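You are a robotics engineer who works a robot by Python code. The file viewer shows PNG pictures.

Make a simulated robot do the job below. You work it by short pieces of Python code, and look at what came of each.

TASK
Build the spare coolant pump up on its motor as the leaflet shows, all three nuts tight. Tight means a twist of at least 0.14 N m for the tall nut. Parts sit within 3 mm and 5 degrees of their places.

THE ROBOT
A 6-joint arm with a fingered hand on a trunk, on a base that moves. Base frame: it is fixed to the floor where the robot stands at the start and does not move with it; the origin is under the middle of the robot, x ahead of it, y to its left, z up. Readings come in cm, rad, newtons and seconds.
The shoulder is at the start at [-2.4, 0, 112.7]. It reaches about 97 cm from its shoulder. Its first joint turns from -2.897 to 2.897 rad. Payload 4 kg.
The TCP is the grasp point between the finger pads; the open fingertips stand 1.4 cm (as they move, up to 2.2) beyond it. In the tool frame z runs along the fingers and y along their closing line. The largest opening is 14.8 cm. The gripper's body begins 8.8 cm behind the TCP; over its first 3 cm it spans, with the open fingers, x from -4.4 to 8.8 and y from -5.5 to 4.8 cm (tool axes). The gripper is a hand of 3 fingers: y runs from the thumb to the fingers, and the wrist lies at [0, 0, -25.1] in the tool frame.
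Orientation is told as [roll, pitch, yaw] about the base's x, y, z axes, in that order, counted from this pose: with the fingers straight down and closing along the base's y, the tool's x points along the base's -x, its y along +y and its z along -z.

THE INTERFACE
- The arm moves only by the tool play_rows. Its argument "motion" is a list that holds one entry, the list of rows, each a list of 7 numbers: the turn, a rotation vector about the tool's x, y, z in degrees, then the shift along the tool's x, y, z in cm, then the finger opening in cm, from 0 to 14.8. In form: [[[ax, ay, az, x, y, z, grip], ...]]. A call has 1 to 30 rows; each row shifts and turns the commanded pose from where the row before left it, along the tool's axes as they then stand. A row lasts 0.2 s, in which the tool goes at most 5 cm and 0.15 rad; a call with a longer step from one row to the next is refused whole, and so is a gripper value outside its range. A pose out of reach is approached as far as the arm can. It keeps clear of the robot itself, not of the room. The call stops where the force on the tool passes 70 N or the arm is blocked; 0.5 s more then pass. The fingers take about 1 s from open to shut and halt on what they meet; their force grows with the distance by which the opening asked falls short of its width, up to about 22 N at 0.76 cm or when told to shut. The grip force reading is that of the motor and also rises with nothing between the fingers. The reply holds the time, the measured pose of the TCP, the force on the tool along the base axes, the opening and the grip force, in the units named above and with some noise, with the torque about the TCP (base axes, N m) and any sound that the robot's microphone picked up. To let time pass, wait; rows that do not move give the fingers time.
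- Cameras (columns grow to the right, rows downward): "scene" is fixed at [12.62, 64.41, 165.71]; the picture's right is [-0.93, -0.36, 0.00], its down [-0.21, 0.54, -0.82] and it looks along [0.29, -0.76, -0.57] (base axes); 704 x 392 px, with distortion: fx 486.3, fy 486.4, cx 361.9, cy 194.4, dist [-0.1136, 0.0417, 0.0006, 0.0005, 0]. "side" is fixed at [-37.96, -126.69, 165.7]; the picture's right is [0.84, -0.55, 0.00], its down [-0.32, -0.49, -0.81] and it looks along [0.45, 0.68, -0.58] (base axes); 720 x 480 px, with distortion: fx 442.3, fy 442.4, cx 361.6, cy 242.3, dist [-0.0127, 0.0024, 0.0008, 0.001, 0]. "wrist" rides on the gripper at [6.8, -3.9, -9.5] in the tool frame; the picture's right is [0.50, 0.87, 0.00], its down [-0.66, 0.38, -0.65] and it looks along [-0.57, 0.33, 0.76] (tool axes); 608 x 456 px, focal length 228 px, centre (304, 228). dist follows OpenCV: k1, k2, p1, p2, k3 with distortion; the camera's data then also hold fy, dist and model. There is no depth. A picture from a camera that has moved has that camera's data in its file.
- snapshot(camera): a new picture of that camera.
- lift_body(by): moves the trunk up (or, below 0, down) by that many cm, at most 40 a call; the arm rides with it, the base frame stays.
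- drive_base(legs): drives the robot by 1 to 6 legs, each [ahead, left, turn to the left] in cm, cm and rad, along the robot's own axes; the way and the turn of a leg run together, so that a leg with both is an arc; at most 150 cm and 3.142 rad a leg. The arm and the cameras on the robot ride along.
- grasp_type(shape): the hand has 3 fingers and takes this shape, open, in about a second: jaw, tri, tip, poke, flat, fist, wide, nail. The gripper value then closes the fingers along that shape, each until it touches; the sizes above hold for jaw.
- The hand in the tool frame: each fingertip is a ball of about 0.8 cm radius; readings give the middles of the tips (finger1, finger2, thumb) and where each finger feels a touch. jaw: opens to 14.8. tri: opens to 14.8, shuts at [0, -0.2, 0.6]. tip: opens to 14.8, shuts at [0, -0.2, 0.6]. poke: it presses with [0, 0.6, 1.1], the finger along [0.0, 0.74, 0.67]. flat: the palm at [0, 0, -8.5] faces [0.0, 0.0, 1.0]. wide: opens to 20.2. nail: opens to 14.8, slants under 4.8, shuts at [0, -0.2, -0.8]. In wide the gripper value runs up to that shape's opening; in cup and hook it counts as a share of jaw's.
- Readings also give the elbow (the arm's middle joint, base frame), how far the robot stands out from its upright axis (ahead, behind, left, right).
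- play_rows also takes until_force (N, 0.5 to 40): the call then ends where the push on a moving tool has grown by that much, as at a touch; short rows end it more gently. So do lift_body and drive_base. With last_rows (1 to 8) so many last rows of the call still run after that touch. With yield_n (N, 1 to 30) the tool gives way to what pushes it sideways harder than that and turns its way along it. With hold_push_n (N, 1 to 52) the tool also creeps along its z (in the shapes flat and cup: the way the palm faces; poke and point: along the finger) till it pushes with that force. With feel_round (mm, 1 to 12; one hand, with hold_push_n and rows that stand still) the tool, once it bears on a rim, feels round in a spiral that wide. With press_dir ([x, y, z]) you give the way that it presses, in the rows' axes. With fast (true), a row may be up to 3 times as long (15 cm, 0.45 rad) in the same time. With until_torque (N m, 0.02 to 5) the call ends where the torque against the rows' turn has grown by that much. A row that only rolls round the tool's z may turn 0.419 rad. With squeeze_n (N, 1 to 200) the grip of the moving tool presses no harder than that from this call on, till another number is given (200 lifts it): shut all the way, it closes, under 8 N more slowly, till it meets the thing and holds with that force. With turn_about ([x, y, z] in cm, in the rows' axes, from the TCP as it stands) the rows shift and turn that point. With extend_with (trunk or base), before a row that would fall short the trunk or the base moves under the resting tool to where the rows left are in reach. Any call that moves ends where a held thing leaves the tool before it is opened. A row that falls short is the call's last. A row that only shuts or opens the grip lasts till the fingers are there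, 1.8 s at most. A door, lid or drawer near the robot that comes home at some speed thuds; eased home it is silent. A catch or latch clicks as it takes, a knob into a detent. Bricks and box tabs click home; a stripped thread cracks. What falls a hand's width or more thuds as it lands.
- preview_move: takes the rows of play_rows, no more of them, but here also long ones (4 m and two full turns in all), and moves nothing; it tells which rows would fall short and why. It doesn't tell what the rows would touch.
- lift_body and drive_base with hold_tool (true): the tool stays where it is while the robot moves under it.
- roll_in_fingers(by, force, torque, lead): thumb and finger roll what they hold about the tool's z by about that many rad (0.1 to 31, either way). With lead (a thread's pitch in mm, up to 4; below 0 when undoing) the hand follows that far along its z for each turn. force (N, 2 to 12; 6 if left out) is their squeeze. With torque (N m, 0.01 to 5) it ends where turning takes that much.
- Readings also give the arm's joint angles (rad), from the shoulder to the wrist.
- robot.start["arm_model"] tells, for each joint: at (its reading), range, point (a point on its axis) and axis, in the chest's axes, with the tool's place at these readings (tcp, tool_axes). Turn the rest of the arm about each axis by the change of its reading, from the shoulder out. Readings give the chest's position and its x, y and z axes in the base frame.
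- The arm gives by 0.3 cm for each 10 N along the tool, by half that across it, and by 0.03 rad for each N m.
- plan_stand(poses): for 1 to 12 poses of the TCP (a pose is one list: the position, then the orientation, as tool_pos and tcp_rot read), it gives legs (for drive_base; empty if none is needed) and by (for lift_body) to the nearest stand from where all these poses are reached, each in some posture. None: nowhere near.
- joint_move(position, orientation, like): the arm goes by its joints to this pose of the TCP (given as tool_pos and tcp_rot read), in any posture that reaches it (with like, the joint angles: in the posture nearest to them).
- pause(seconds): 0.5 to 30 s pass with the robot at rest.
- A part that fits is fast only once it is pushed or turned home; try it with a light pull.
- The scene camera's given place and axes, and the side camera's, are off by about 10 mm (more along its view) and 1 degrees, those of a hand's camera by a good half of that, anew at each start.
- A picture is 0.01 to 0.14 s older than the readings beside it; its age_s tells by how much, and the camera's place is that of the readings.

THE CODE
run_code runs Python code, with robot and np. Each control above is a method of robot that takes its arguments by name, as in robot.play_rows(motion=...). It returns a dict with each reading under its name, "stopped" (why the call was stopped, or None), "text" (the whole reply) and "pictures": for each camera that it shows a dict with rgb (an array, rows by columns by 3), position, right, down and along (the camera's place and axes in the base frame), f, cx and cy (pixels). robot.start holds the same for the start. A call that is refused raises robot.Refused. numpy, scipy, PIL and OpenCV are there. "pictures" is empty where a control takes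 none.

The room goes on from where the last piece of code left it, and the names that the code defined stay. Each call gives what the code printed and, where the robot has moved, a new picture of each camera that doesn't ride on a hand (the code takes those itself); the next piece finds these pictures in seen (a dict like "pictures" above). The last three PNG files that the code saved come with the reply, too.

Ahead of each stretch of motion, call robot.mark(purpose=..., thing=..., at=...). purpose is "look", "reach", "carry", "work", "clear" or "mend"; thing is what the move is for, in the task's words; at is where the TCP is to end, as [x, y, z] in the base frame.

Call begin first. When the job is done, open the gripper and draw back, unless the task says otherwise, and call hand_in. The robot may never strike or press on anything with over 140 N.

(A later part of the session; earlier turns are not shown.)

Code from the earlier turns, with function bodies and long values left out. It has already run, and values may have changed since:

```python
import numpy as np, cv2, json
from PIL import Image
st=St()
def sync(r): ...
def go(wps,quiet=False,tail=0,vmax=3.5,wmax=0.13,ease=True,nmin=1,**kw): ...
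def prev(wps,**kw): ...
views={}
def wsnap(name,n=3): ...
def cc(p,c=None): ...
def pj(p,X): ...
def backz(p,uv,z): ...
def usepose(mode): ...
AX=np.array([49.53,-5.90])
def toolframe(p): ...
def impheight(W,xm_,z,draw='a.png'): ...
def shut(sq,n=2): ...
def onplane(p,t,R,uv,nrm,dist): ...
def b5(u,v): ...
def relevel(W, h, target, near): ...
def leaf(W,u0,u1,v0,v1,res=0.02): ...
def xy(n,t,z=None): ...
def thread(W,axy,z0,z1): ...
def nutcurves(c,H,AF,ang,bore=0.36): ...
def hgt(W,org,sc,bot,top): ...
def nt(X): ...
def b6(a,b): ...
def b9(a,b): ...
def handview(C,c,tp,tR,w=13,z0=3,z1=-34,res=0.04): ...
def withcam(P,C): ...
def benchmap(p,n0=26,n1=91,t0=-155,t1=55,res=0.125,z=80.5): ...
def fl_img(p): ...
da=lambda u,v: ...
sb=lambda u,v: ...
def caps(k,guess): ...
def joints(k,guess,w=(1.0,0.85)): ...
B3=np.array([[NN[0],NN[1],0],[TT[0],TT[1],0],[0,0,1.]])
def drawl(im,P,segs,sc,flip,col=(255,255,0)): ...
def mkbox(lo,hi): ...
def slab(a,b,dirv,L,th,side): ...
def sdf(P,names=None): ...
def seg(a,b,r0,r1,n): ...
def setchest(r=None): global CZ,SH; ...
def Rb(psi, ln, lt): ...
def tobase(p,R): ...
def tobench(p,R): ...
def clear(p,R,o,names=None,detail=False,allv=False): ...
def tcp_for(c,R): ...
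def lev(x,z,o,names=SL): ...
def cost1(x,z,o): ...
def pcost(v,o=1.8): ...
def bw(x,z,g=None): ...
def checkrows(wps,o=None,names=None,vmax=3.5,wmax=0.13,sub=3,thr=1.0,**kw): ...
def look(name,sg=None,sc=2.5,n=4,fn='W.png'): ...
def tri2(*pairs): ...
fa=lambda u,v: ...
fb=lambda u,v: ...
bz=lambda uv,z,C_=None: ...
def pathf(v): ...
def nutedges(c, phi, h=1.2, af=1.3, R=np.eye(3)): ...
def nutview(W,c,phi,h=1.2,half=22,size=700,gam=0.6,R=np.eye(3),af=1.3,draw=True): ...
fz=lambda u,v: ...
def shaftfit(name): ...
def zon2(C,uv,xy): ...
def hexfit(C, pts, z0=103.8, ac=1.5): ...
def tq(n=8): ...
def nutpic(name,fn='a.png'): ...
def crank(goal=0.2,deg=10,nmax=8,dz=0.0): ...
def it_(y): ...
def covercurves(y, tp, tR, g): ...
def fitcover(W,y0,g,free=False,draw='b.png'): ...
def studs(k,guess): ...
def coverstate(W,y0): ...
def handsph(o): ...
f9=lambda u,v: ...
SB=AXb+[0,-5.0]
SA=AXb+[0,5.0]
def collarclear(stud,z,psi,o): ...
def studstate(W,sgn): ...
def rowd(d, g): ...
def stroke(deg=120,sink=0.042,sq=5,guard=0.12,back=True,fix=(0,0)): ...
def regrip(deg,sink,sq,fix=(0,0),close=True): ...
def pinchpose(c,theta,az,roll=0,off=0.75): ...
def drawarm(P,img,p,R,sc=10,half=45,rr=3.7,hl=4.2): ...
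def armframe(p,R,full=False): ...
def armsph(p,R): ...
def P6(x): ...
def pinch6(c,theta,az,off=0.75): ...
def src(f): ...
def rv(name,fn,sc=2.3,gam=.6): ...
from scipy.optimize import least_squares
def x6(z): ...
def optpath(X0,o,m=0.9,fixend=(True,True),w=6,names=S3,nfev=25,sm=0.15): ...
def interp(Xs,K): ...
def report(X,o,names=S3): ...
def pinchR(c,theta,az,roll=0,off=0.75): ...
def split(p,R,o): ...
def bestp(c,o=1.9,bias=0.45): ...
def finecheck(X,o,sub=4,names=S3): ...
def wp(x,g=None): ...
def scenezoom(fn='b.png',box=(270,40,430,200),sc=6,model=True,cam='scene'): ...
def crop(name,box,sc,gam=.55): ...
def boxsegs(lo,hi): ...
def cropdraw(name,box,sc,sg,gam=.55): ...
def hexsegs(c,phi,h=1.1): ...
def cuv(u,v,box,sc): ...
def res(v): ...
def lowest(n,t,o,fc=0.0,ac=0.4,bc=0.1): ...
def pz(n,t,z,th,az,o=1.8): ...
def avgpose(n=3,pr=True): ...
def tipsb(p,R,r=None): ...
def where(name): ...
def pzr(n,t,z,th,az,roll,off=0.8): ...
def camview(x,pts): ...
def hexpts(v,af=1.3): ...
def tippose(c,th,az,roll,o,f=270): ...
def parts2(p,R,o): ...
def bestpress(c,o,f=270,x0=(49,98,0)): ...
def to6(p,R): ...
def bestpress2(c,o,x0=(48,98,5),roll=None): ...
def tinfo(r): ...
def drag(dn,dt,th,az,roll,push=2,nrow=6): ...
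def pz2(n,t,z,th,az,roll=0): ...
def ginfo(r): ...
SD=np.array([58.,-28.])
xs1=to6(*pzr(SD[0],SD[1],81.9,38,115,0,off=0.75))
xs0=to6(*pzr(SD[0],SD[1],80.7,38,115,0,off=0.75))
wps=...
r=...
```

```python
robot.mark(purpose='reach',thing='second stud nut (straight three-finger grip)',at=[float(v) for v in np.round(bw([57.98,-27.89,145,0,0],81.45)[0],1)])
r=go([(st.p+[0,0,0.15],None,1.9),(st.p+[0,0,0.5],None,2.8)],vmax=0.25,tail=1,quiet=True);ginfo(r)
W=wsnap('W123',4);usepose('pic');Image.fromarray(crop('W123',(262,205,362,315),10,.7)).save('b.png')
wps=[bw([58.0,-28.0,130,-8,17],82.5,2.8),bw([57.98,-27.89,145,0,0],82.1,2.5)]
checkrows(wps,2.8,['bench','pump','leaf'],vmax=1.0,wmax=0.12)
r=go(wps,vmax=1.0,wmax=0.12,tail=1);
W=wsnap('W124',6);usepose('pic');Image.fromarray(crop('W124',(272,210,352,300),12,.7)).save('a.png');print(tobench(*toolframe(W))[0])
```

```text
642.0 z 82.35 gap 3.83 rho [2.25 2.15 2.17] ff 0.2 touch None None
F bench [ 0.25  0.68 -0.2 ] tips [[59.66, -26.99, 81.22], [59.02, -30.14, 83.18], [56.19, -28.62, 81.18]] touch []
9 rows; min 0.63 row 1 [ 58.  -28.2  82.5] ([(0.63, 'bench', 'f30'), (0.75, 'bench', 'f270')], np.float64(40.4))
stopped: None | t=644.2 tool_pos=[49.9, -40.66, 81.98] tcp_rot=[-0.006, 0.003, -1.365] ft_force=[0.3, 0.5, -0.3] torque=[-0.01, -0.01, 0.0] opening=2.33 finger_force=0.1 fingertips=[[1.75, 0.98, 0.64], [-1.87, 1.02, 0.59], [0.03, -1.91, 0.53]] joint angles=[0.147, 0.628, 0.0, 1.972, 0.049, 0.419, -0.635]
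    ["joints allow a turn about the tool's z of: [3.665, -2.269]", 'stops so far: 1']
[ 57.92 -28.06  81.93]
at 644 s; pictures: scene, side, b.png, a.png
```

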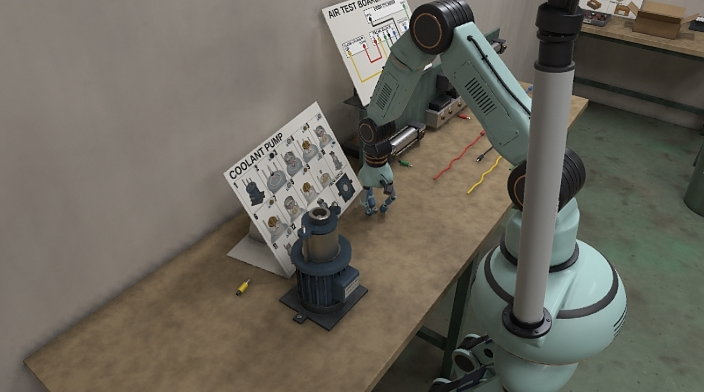

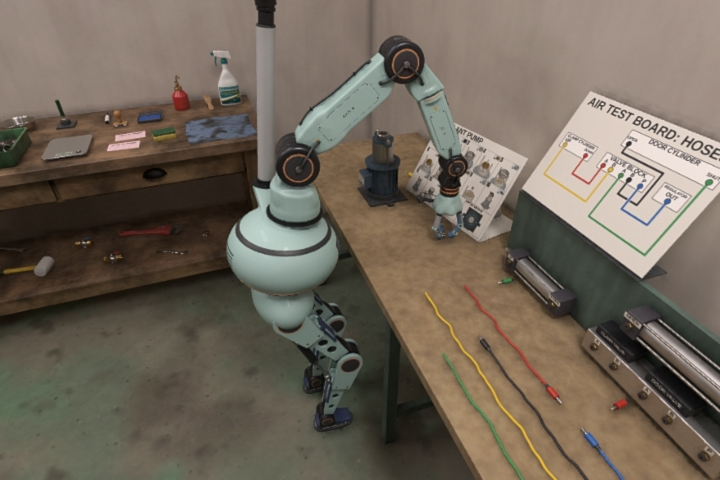

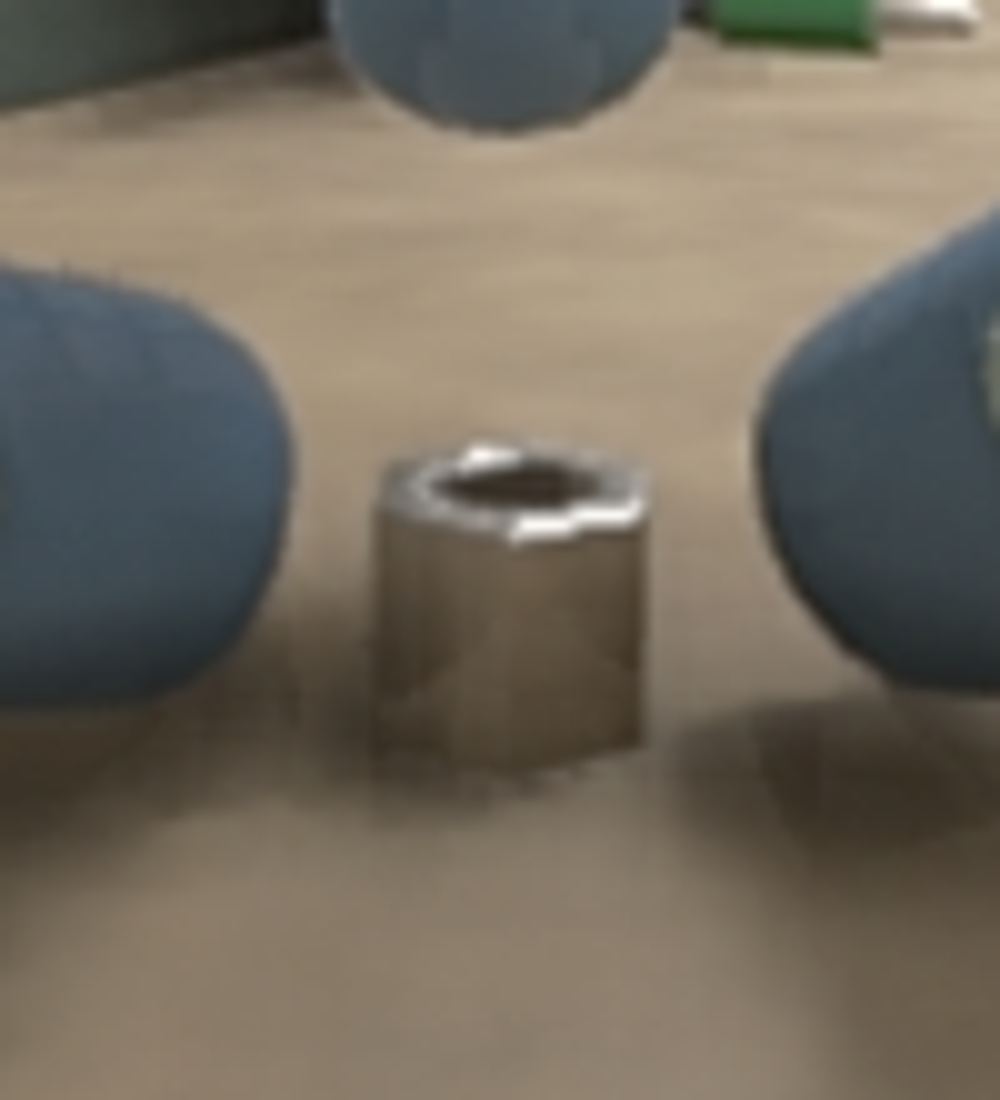

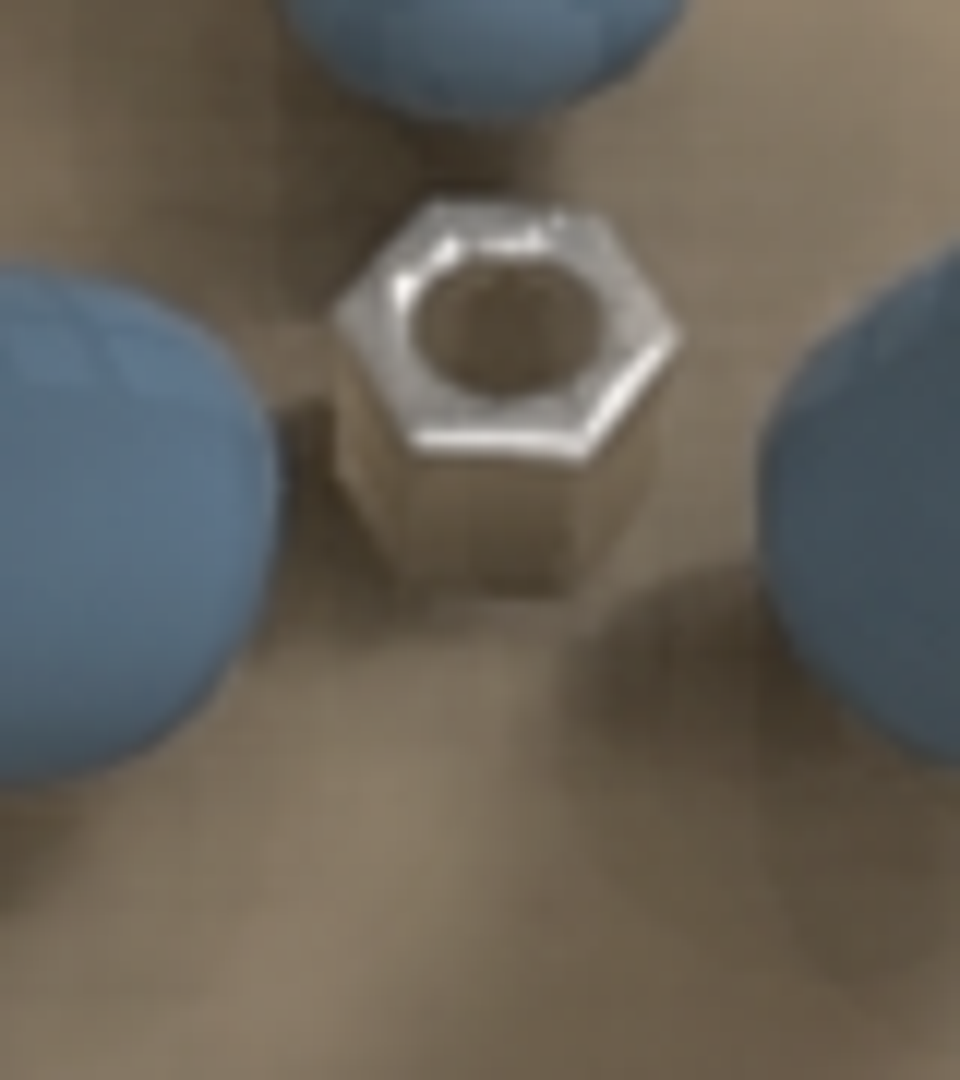

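```python
C=cc(W);tp,tR=toolframe(W)
cor=np.array([fz(u,v) for u,v in ((432,198),(332,318),(412,448),(585,462),(685,335),(598,212))])
s=least_squares(lambda v:(pj(C,hexpts(v)@B3)[0]-cor).ravel(),[58,-28,81.1,-5]);print(s.x.round(2),np.abs(s.fun).max().round(2))
c_=backz(C,fz(507,328),81.12)[0];d=c_-tp;print('offset base',d.round(2))
r=go([(st.p+[d[0],d[1],-0.35],None,2.5),(st.p+[d[0],d[1],-0.85],None,2.5)],vmax=0.15,until_force=2,tail=1,quiet=True);ginfo(r)
W=wsnap('W125',6);usepose('pic');Image.fromarray(crop('W125',(272,210,352,300),12,.7)).save('a.png');print(tobench(*toolframe(W))[0])
```

```text
[ 57.69 -27.95  81.3   -9.3 ] 0.54
offset base [-0.11  0.06 -0.81]
646.0 z 81.65 gap 3.44 rho [2.07 2.13 1.91] ff 0.1 touch None stopped in row 7: the force on the tool changed by as much as was asked; the commanded pose now lies on the row's line, as far along as the tool got
F bench [-0.66 -0.26  0.5 ] tips [[58.12, -25.88, 81.11], [59.66, -29.2, 81.05], [56.2, -28.73, 81.13]] touch []
[ 58.   -28.    81.49]
at 646 s; pictures: scene, side, a.png
```

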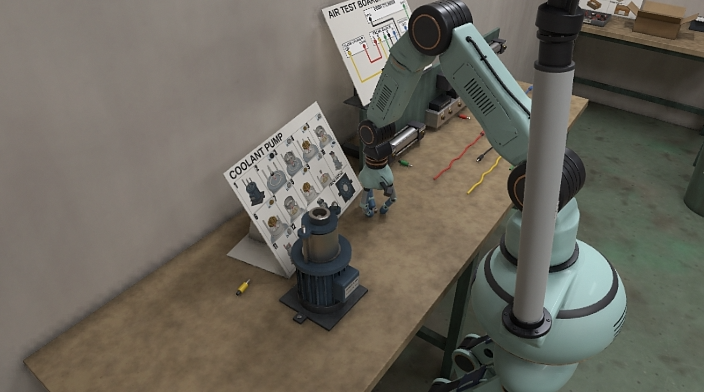

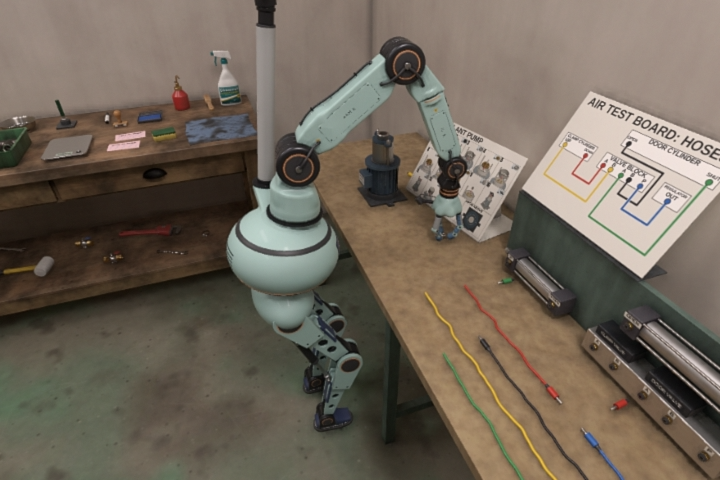

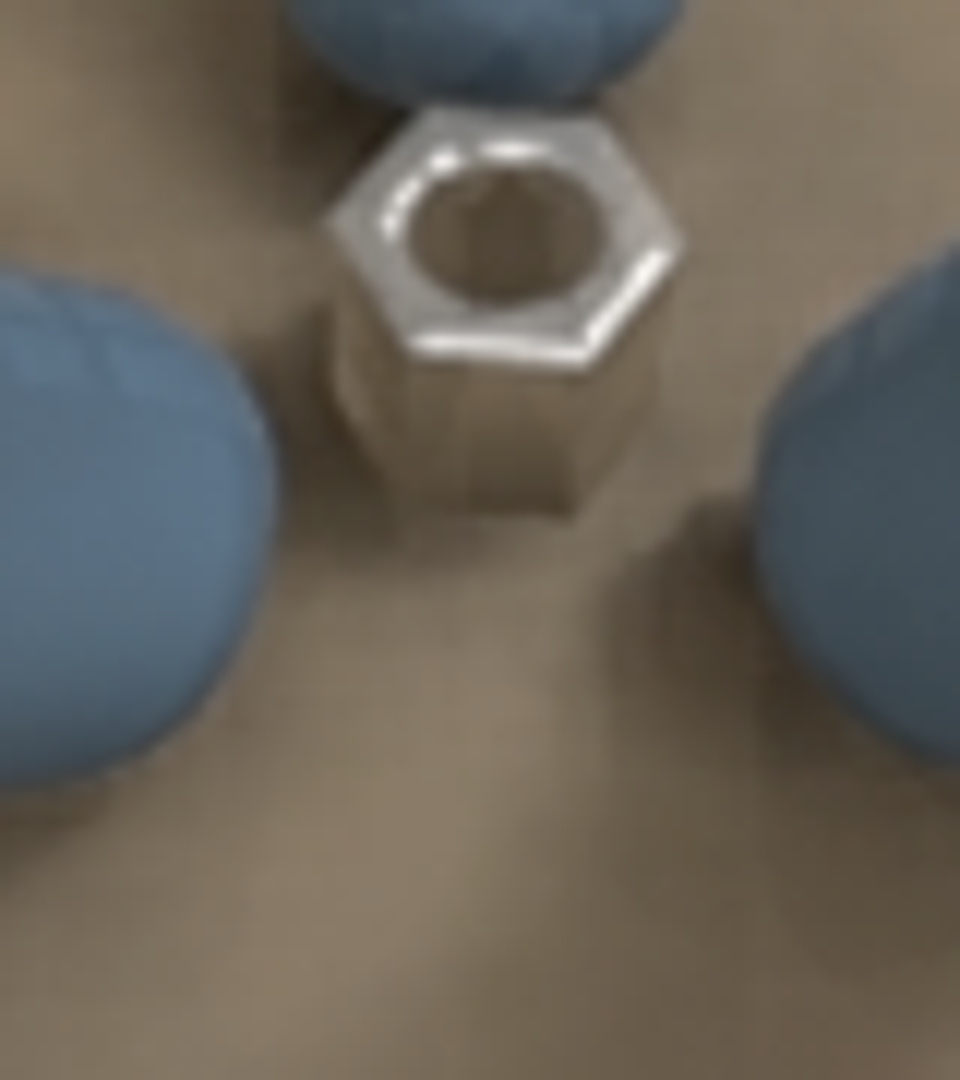

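```python
r=robot.play_rows(motion=[[[0,0,0,0,0,0,0.]]*3],squeeze_n=6);st.last=r;st.grip=0;ginfo(r)
W=wsnap('W126',6);usepose('pic');Image.fromarray(crop('W126',(272,210,352,300),12,.7)).save('a.png');print(SA,SB,AX, np.array([*SA,0])@B3)
```

```text
647.1 z 81.59 gap 2.04 rho [1.25 1.29 1.11] ff 6.4 touch [[0.61, 0.32, 0.6], [-0.62, 0.44, 0.55], [0.0, -0.61, 0.6]] None
F bench [ 0.02 -0.01  0.82] tips [[57.9, -26.63, 80.95], [58.88, -28.54, 80.94], [56.76, -28.32, 81.08]] touch [[57.81, -27.18, 80.99], [58.44, -28.24, 81.04], [57.23, -28.13, 80.99]]
[49.58 10.73] [49.58  0.73] [49.53 -5.9 ] [50.72 -1.06  0.  ]
at 647 s; pictures: scene, side, a.png
```

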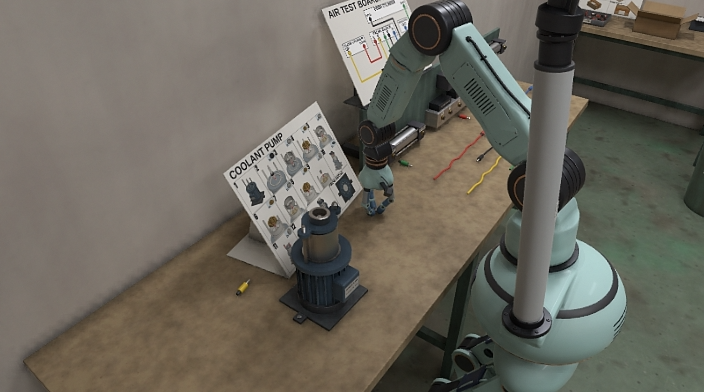

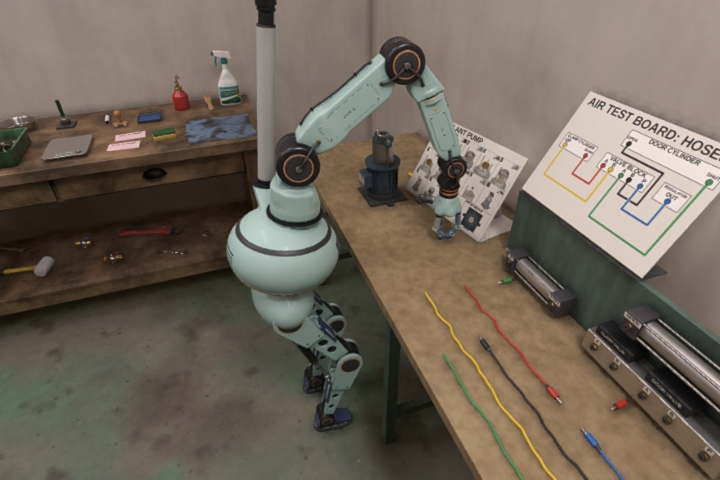

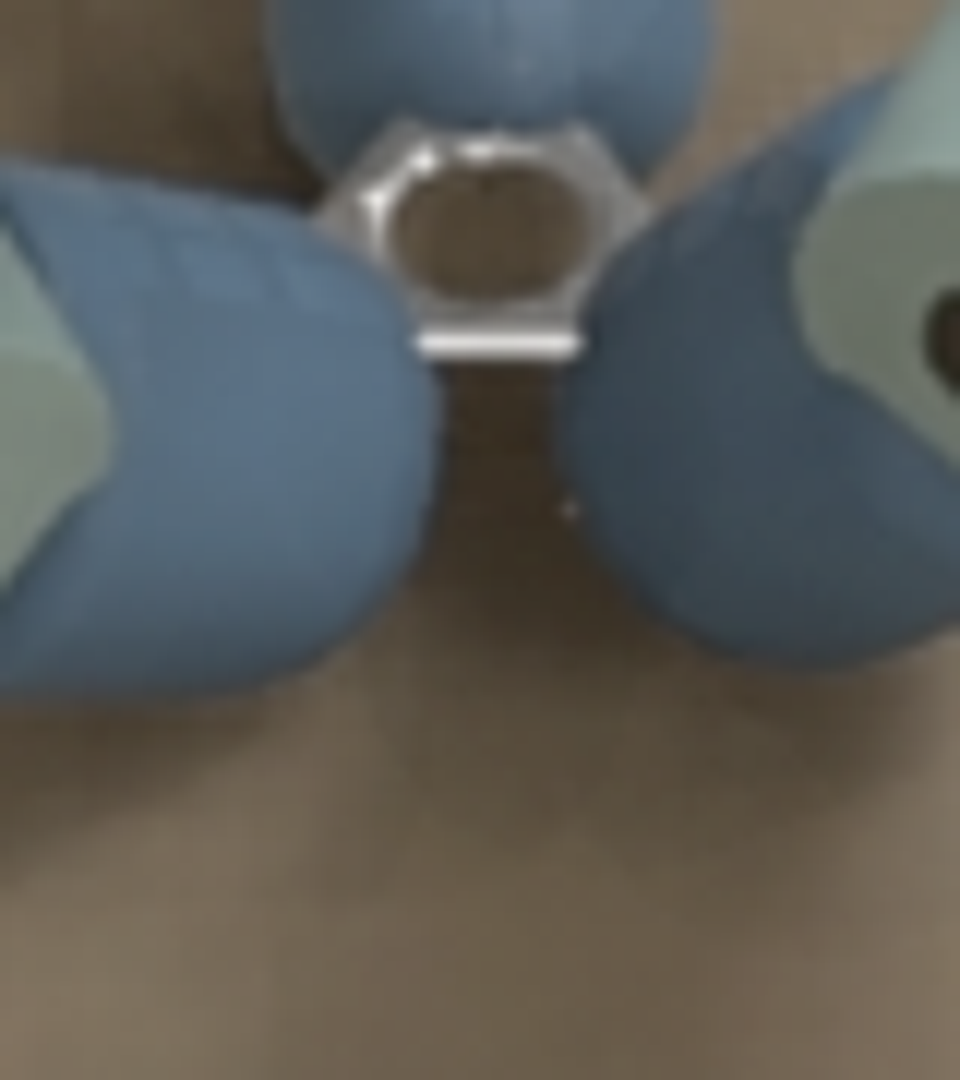

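```python
robot.mark(purpose='carry',thing='second stud nut (onto the free stud)',at=[50.7,-1.1,105.0])
sync(st.last)
wps=[(st.p+[0,0,2.5],None,0),bw([56,-21,185,0,0],98,0),bw([52.5,-8,228,0,0],108.5,0),bw([49.9,7.5,264,0,0],108.6,0),bw([SA[0],SA[1],270,0,0],106.8,0)]
checkrows(wps[1:],1.3,['pump','leaf','wall'],vmax=3.2,wmax=0.13);prev(wps,vmax=3.2)
r=go(wps,vmax=3.2,tail=2);
W=wsnap('W127',8);usepose('pic');NUV=(488,232);v,s_,nb=studstate(W,+1);rv('W127','b.png',gam=.8)
```

```text
19 rows; min 0.65 row 18 [ 49.6  10.7 106.8] ([(0.65, 'pump', 'f150'), (0.65, 'pump', 'f270'), (0.65, 'pump', 'f30')], np.float64(52.1))
20 every row is in reach
fingertips at the last pose, as now bent (base frame): [[49.7, -1.5, 106.2], [51.1, 0.2, 106.2], [51.7, -1.9, 106.2]]
stopped: None | t=651.6 tool_pos=[50.97, -1.1, 106.8] tcp_rot=[0.003, -0.006, 0.808] ft_force=[-0.1, -0.6, -0.2] torque=[0.02, 0.01, 0.04] opening=0.83 finger_force=5.8 fingertips=[[1.07, 0.64, 0.64], [-1.08, 0.71, 0.64], [0.02, -1.11, 0.52]] joint angles=[-0.756, 0.265, 0.0, 1.747, -0.101, 1.033, -1.819]
    ['mean force: [-0.05, -0.29, -0.04]', 'touch: [[0.64, 0.31, 0.6], [-0.64, 0.4, 0.55], [-0.1, -0.44, 0.63]]', "joints allow a turn about the tool's z of: [4.712, -1.047]", 'stops so far: 1']
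code35:9: RuntimeWarning: invalid value encountered in divide
  uv=pj(p,X)[0]; t=np.roll(uv,-1,0)-np.roll(uv,1,0); t/=np.linalg.norm(t,axis=1)[:,None]; nn=np.c_[t[:,1],-t[:,0]]
code17:15: RuntimeWarning: invalid value encountered in divide
  uv=pj(p,X)[0]; t=np.roll(uv,-1,0)-np.roll(uv,1,0); t/=np.linalg.norm(t,axis=1)[:,None]; nn=np.c_[t[:,1],-t[:,0]]
fit [49.23, -6.2, 104.6] n 1 med 0.0
collar [ 49.23  -6.2  104.6 ] stud [50.4  -1.34] nut in hand [-0.04  0.08  0.4 ] nut bottom [ 50.9   -1.1  105.27] d [-0.51 -0.24] over ear 2.47
at 652 s; pictures: scene, side, a.png, b.png
```

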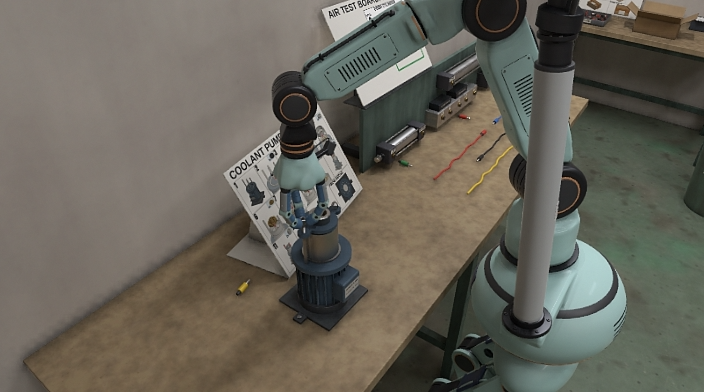

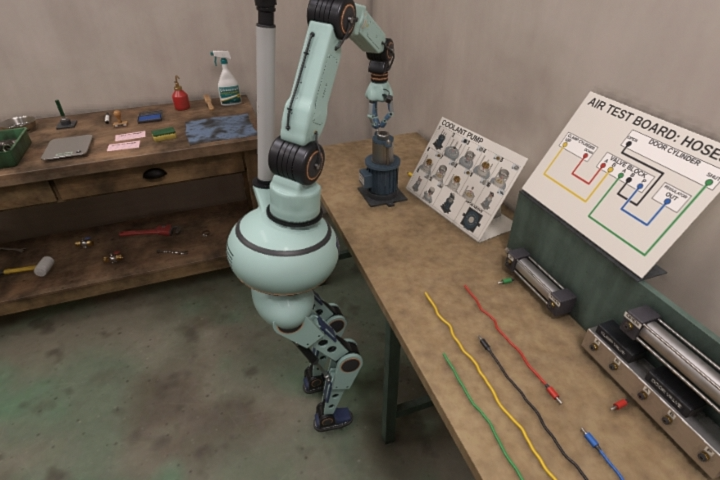

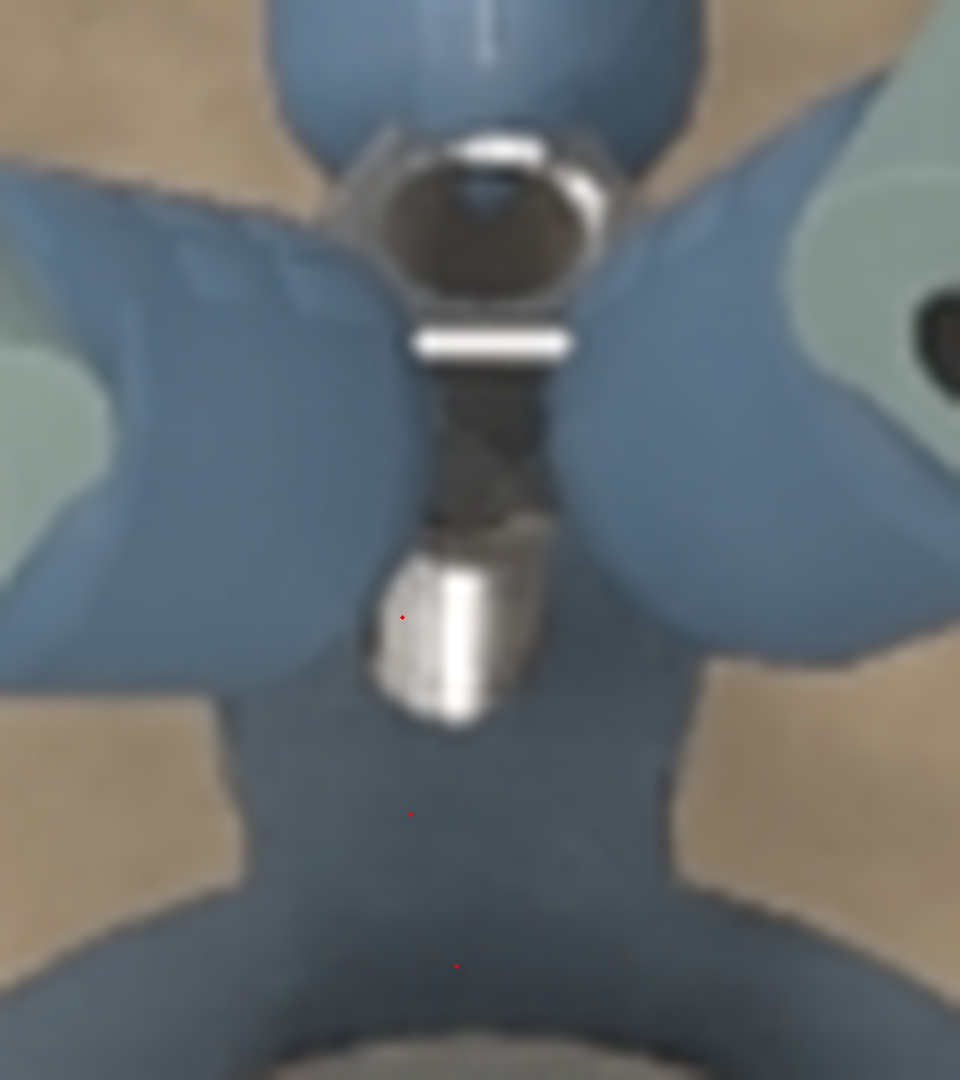

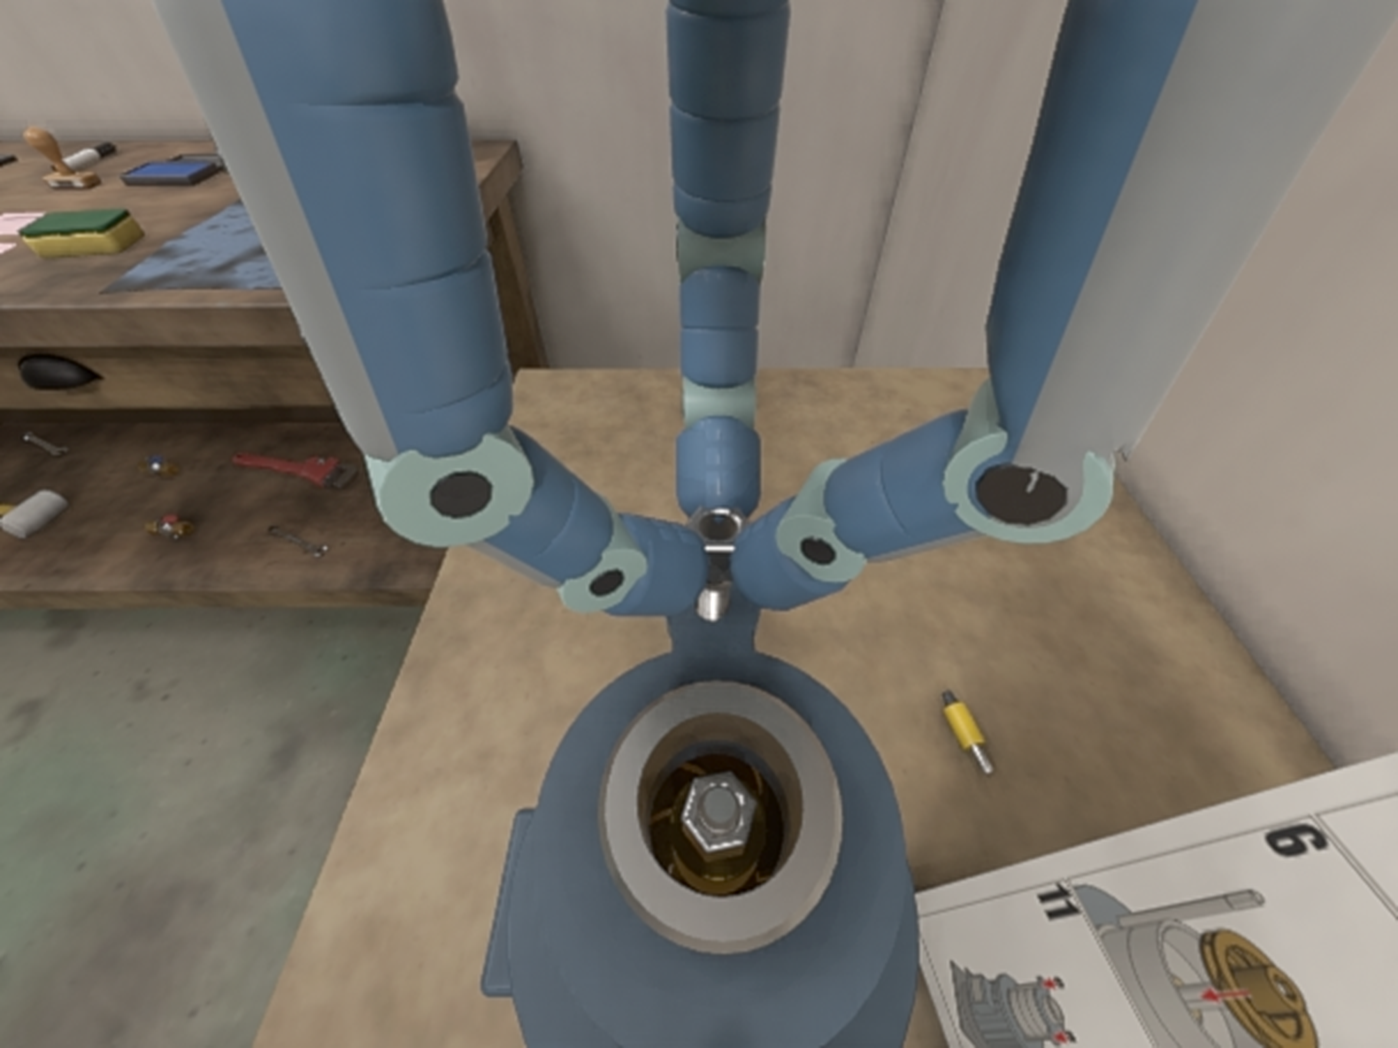

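```python
th=np.linspace(0,2*np.pi,120,endpoint=False)
NUV=(485,233);W=views['W127'];v,s_,nb=studstate(W,+1)
C=cc(W)
# stud base seen directly: front edge and width
for z in (102.8,102.9): print(z,backz(C,fz(458,727),z)[0].round(2),backz(C,fz(370,660),z)[0].round(2),backz(C,fz(540,660),z)[0].round(2))
print('stud top front edge',backz(C,fz(470,562),104.4)[0].round(2))
```

```text
fit [49.643, -6.015, 104.916] n 121 med 0.102
collar [ 49.64  -6.01 104.92] stud [50.81 -1.15] nut in hand [-0.03  0.09  0.4 ] nut bottom [ 50.89  -1.1  105.27] d [-0.08 -0.05] over ear 2.16
102.8 [ 50.77  -1.36 102.8 ] [ 50.42  -0.87 102.8 ] [ 51.28  -1.08 102.8 ]
102.9 [ 50.75  -1.42 102.9 ] [ 50.4   -0.93 102.9 ] [ 51.26  -1.14 102.9 ]
stud top front edge [ 50.78  -1.43 104.4 ]
at 652 s; pictures: a.png
```

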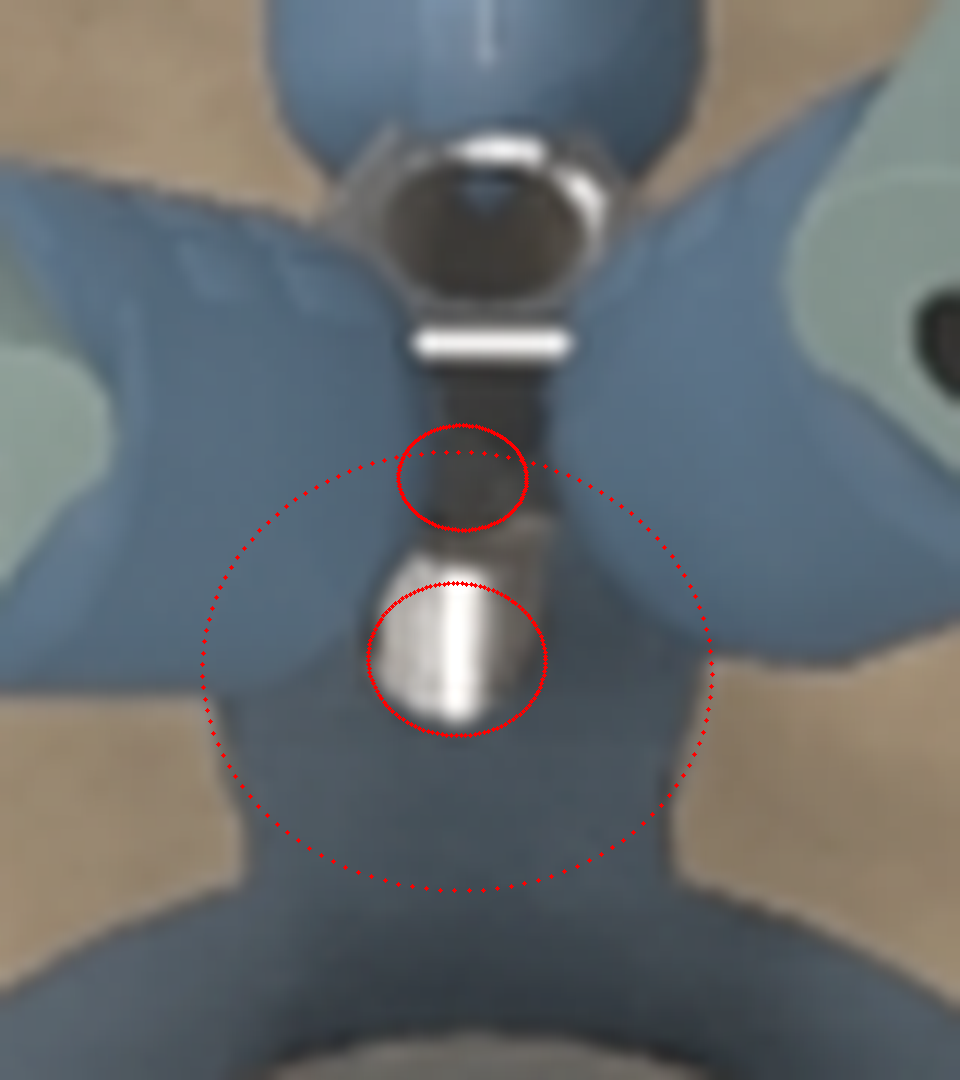

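```python
r=go([(st.p+[-0.07,0.01,-0.55],None,0)],vmax=0.25,tail=1,quiet=True);ginfo(r)
W=wsnap('W128',8);usepose('pic');v,s_,nb=studstate(W,+1)
print('stud top front edge',backz(cc(W),fz(470,500),104.4)[0].round(2))
```

```text
652.7 z 106.18 gap 2.04 rho [1.25 1.29 1.11] ff 5.7 touch [[0.6, 0.28, 0.65], [-0.56, 0.37, 0.61], [0.03, -0.57, 0.66]] None
F bench [ 0.94 -0.5   0.1 ] tips [[48.54, 10.07, 105.54], [49.56, 11.97, 105.55], [50.58, 10.1, 105.66]] touch [[49.08, 10.3, 105.53], [49.59, 11.35, 105.57], [50.1, 10.36, 105.52]]
fit [49.633, -5.906, 104.796] n 121 med 0.104
collar [ 49.63  -5.91 104.8 ] stud [50.8  -1.04] nut in hand [-0.03  0.09  0.4 ] nut bottom [ 50.8   -1.02 104.55] d [ 0.   -0.02] over ear 1.56
stud top front edge [ 50.64  -1.49 104.4 ]
at 653 s; pictures: scene, side, a.png
```

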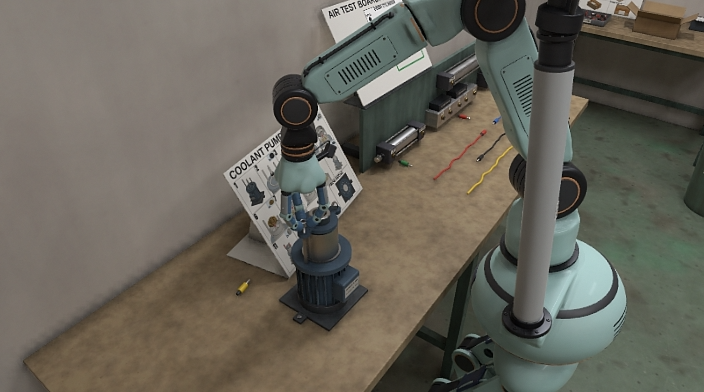

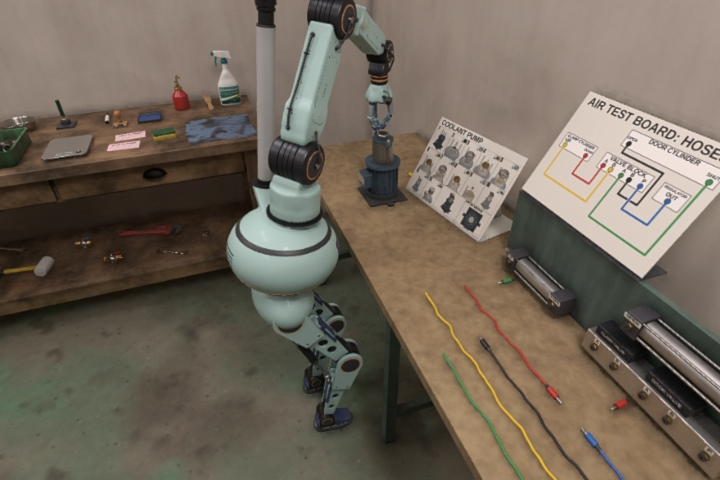

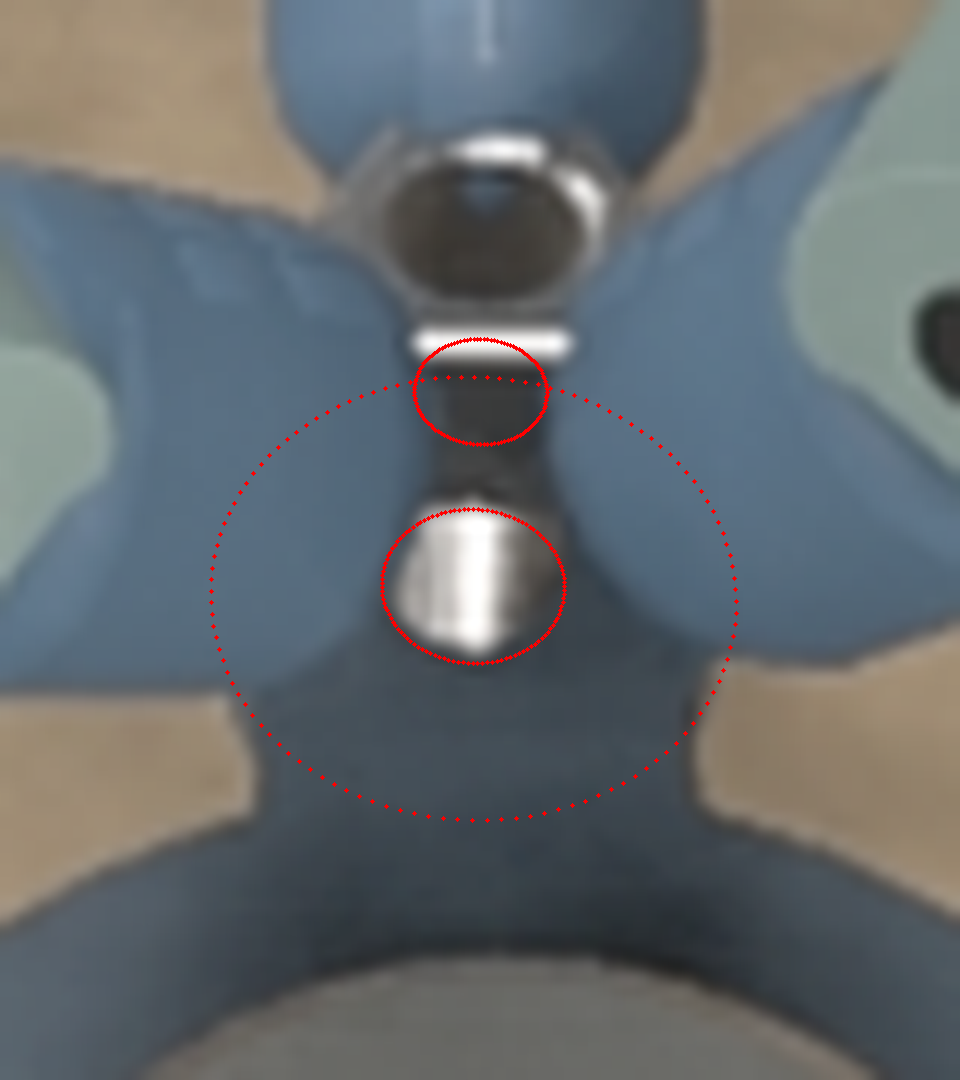

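```python
r=go([(st.p+[0,0,-1.6],None,0)],vmax=0.16,until_force=2.5,tail=2,quiet=True);ginfo(r)
W=wsnap('W129',8);usepose('pic');v,s_,nb=studstate(W,+1)
```

```text
655.4 z 104.9 gap 1.96 rho [1.12 1.36 1.11] ff 5.7 touch [[0.63, 0.26, 0.61], [-0.66, 0.41, 0.68], [0.03, -0.56, 0.65]] stopped in row 11: the force on the tool changed by as much as was asked; the commanded pose now lies on the row's line, as far along as the tool got
F bench [ 0.3   0.48 -0.9 ] tips [[48.66, 10.27, 104.24], [49.77, 12.11, 104.37], [50.61, 10.18, 104.38]] touch [[49.12, 10.34, 104.29], [49.64, 11.53, 104.22], [50.13, 10.45, 104.25]]
fit [49.62, -5.819, 104.872] n 121 med 0.199
collar [ 49.62  -5.82 104.87] stud [50.79 -0.96] nut in hand [-0.03  0.09  0.4 ] nut bottom [ 50.79  -0.89 103.34] d [-0.   -0.06] over ear 0.27
at 655 s; pictures: scene, side, a.png
```

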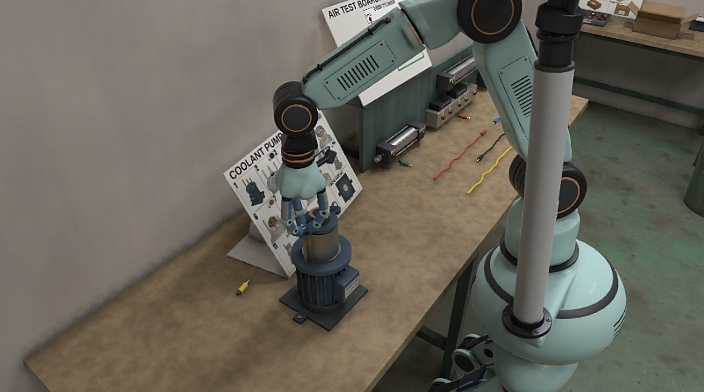

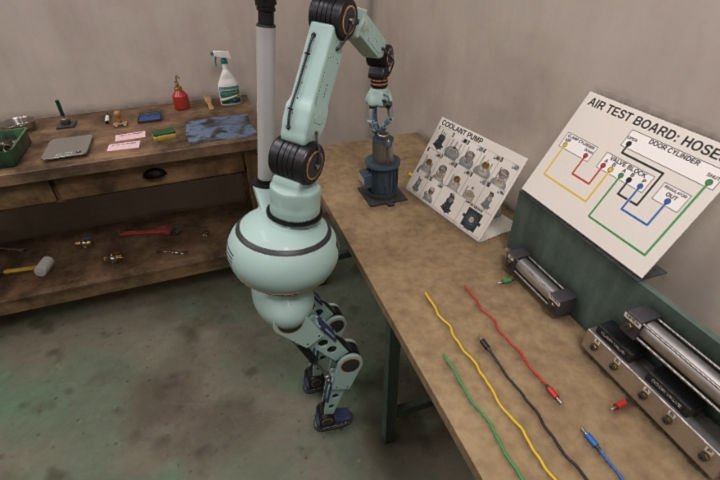

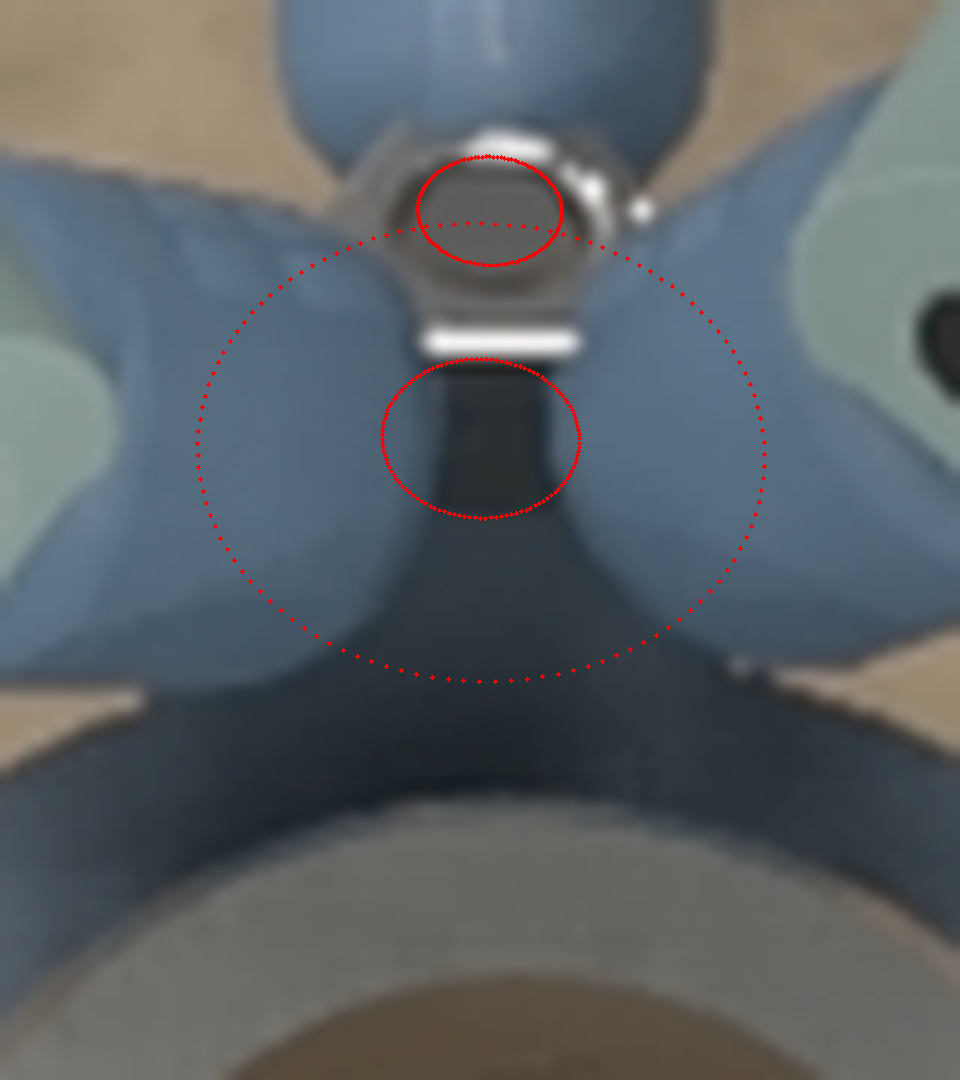

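```python
robot.mark(purpose='work',thing='second stud nut (screw down)',at=[50.8,-1.0,104.5])
for i in range(4):
    r=stroke(120,0.042,5,0.12)
    if r['stopped']: break
W=wsnap('W130',8);usepose('pic');v,s_,nb=studstate(W,+1)
```

```text
turn 656.8 [50.79, -1.04, 104.87] yaw -74 F [-3.1, 2.0, -0.8] T -0.01 touch [[0.55, 0.28, 0.54], [-0.6, 0.3, 0.44], [-0.02, -0.67, 0.6]] 
grip 660.6 [50.88, -1.06, 104.83] yaw 46 F [0.16, 0.01, 0.25] T 0.0 touch [[0.48, 0.34, 0.64], [-0.6, 0.33, 0.65], [0.05, -0.65, 0.57]] 
turn 662.4 [50.84, -1.06, 104.8] yaw -74 F [-2.5, 2.9, -0.2] T -0.01 touch [[0.66, 0.19, 0.59], [-0.48, 0.28, 0.57], [0.03, -0.64, 0.56]] 
grip 666.6 [50.84, -0.98, 104.75] yaw 47 F [0.06, 0.18, 0.26] T 0.0 touch [[0.51, 0.38, 0.58], [-0.75, 0.29, 0.57], [0.15, -0.58, 0.59]] 
turn 668.5 [50.75, -0.99, 104.64] yaw -74 F [-1.1, 3.2, 0.3] T 0.01 touch [[0.62, 0.43, 0.74], [-0.62, 0.32, 0.61], [0.06, -0.64, 0.66]] 
grip 672.2 [50.72, -1.07, 104.79] yaw 46 F [0.14, 0.28, 0.22] T 0.02 touch [[0.49, 0.38, 0.5], [-0.75, 0.36, 0.65], [0.06, -0.53, 0.59]] 
turn 674.1 [50.81, -1.02, 104.74] yaw -74 F [-3.4, 3.1, 0.3] T 0.01 touch [[0.66, 0.43, 0.55], [-0.61, 0.28, 0.45], [0.05, -0.55, 0.58]] 
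grip 678.1 [50.85, -1.06, 104.93] yaw 46 F [0.21, 0.57, 0.1] T -0.03 touch [[0.67, 0.39, 0.61], [-0.8, 0.4, 0.71], [0.13, -0.61, 0.67]] 
fit [49.626, -5.985, 104.951] n 121 med 0.1
collar [ 49.63  -5.98 104.95] stud [50.79 -1.12] nut in hand [-0.03  0.09  0.4 ] nut bottom [ 50.83  -0.97 103.36] d [-0.03 -0.15] over ear 0.21
at 678 s; pictures: scene, side, a.png
```

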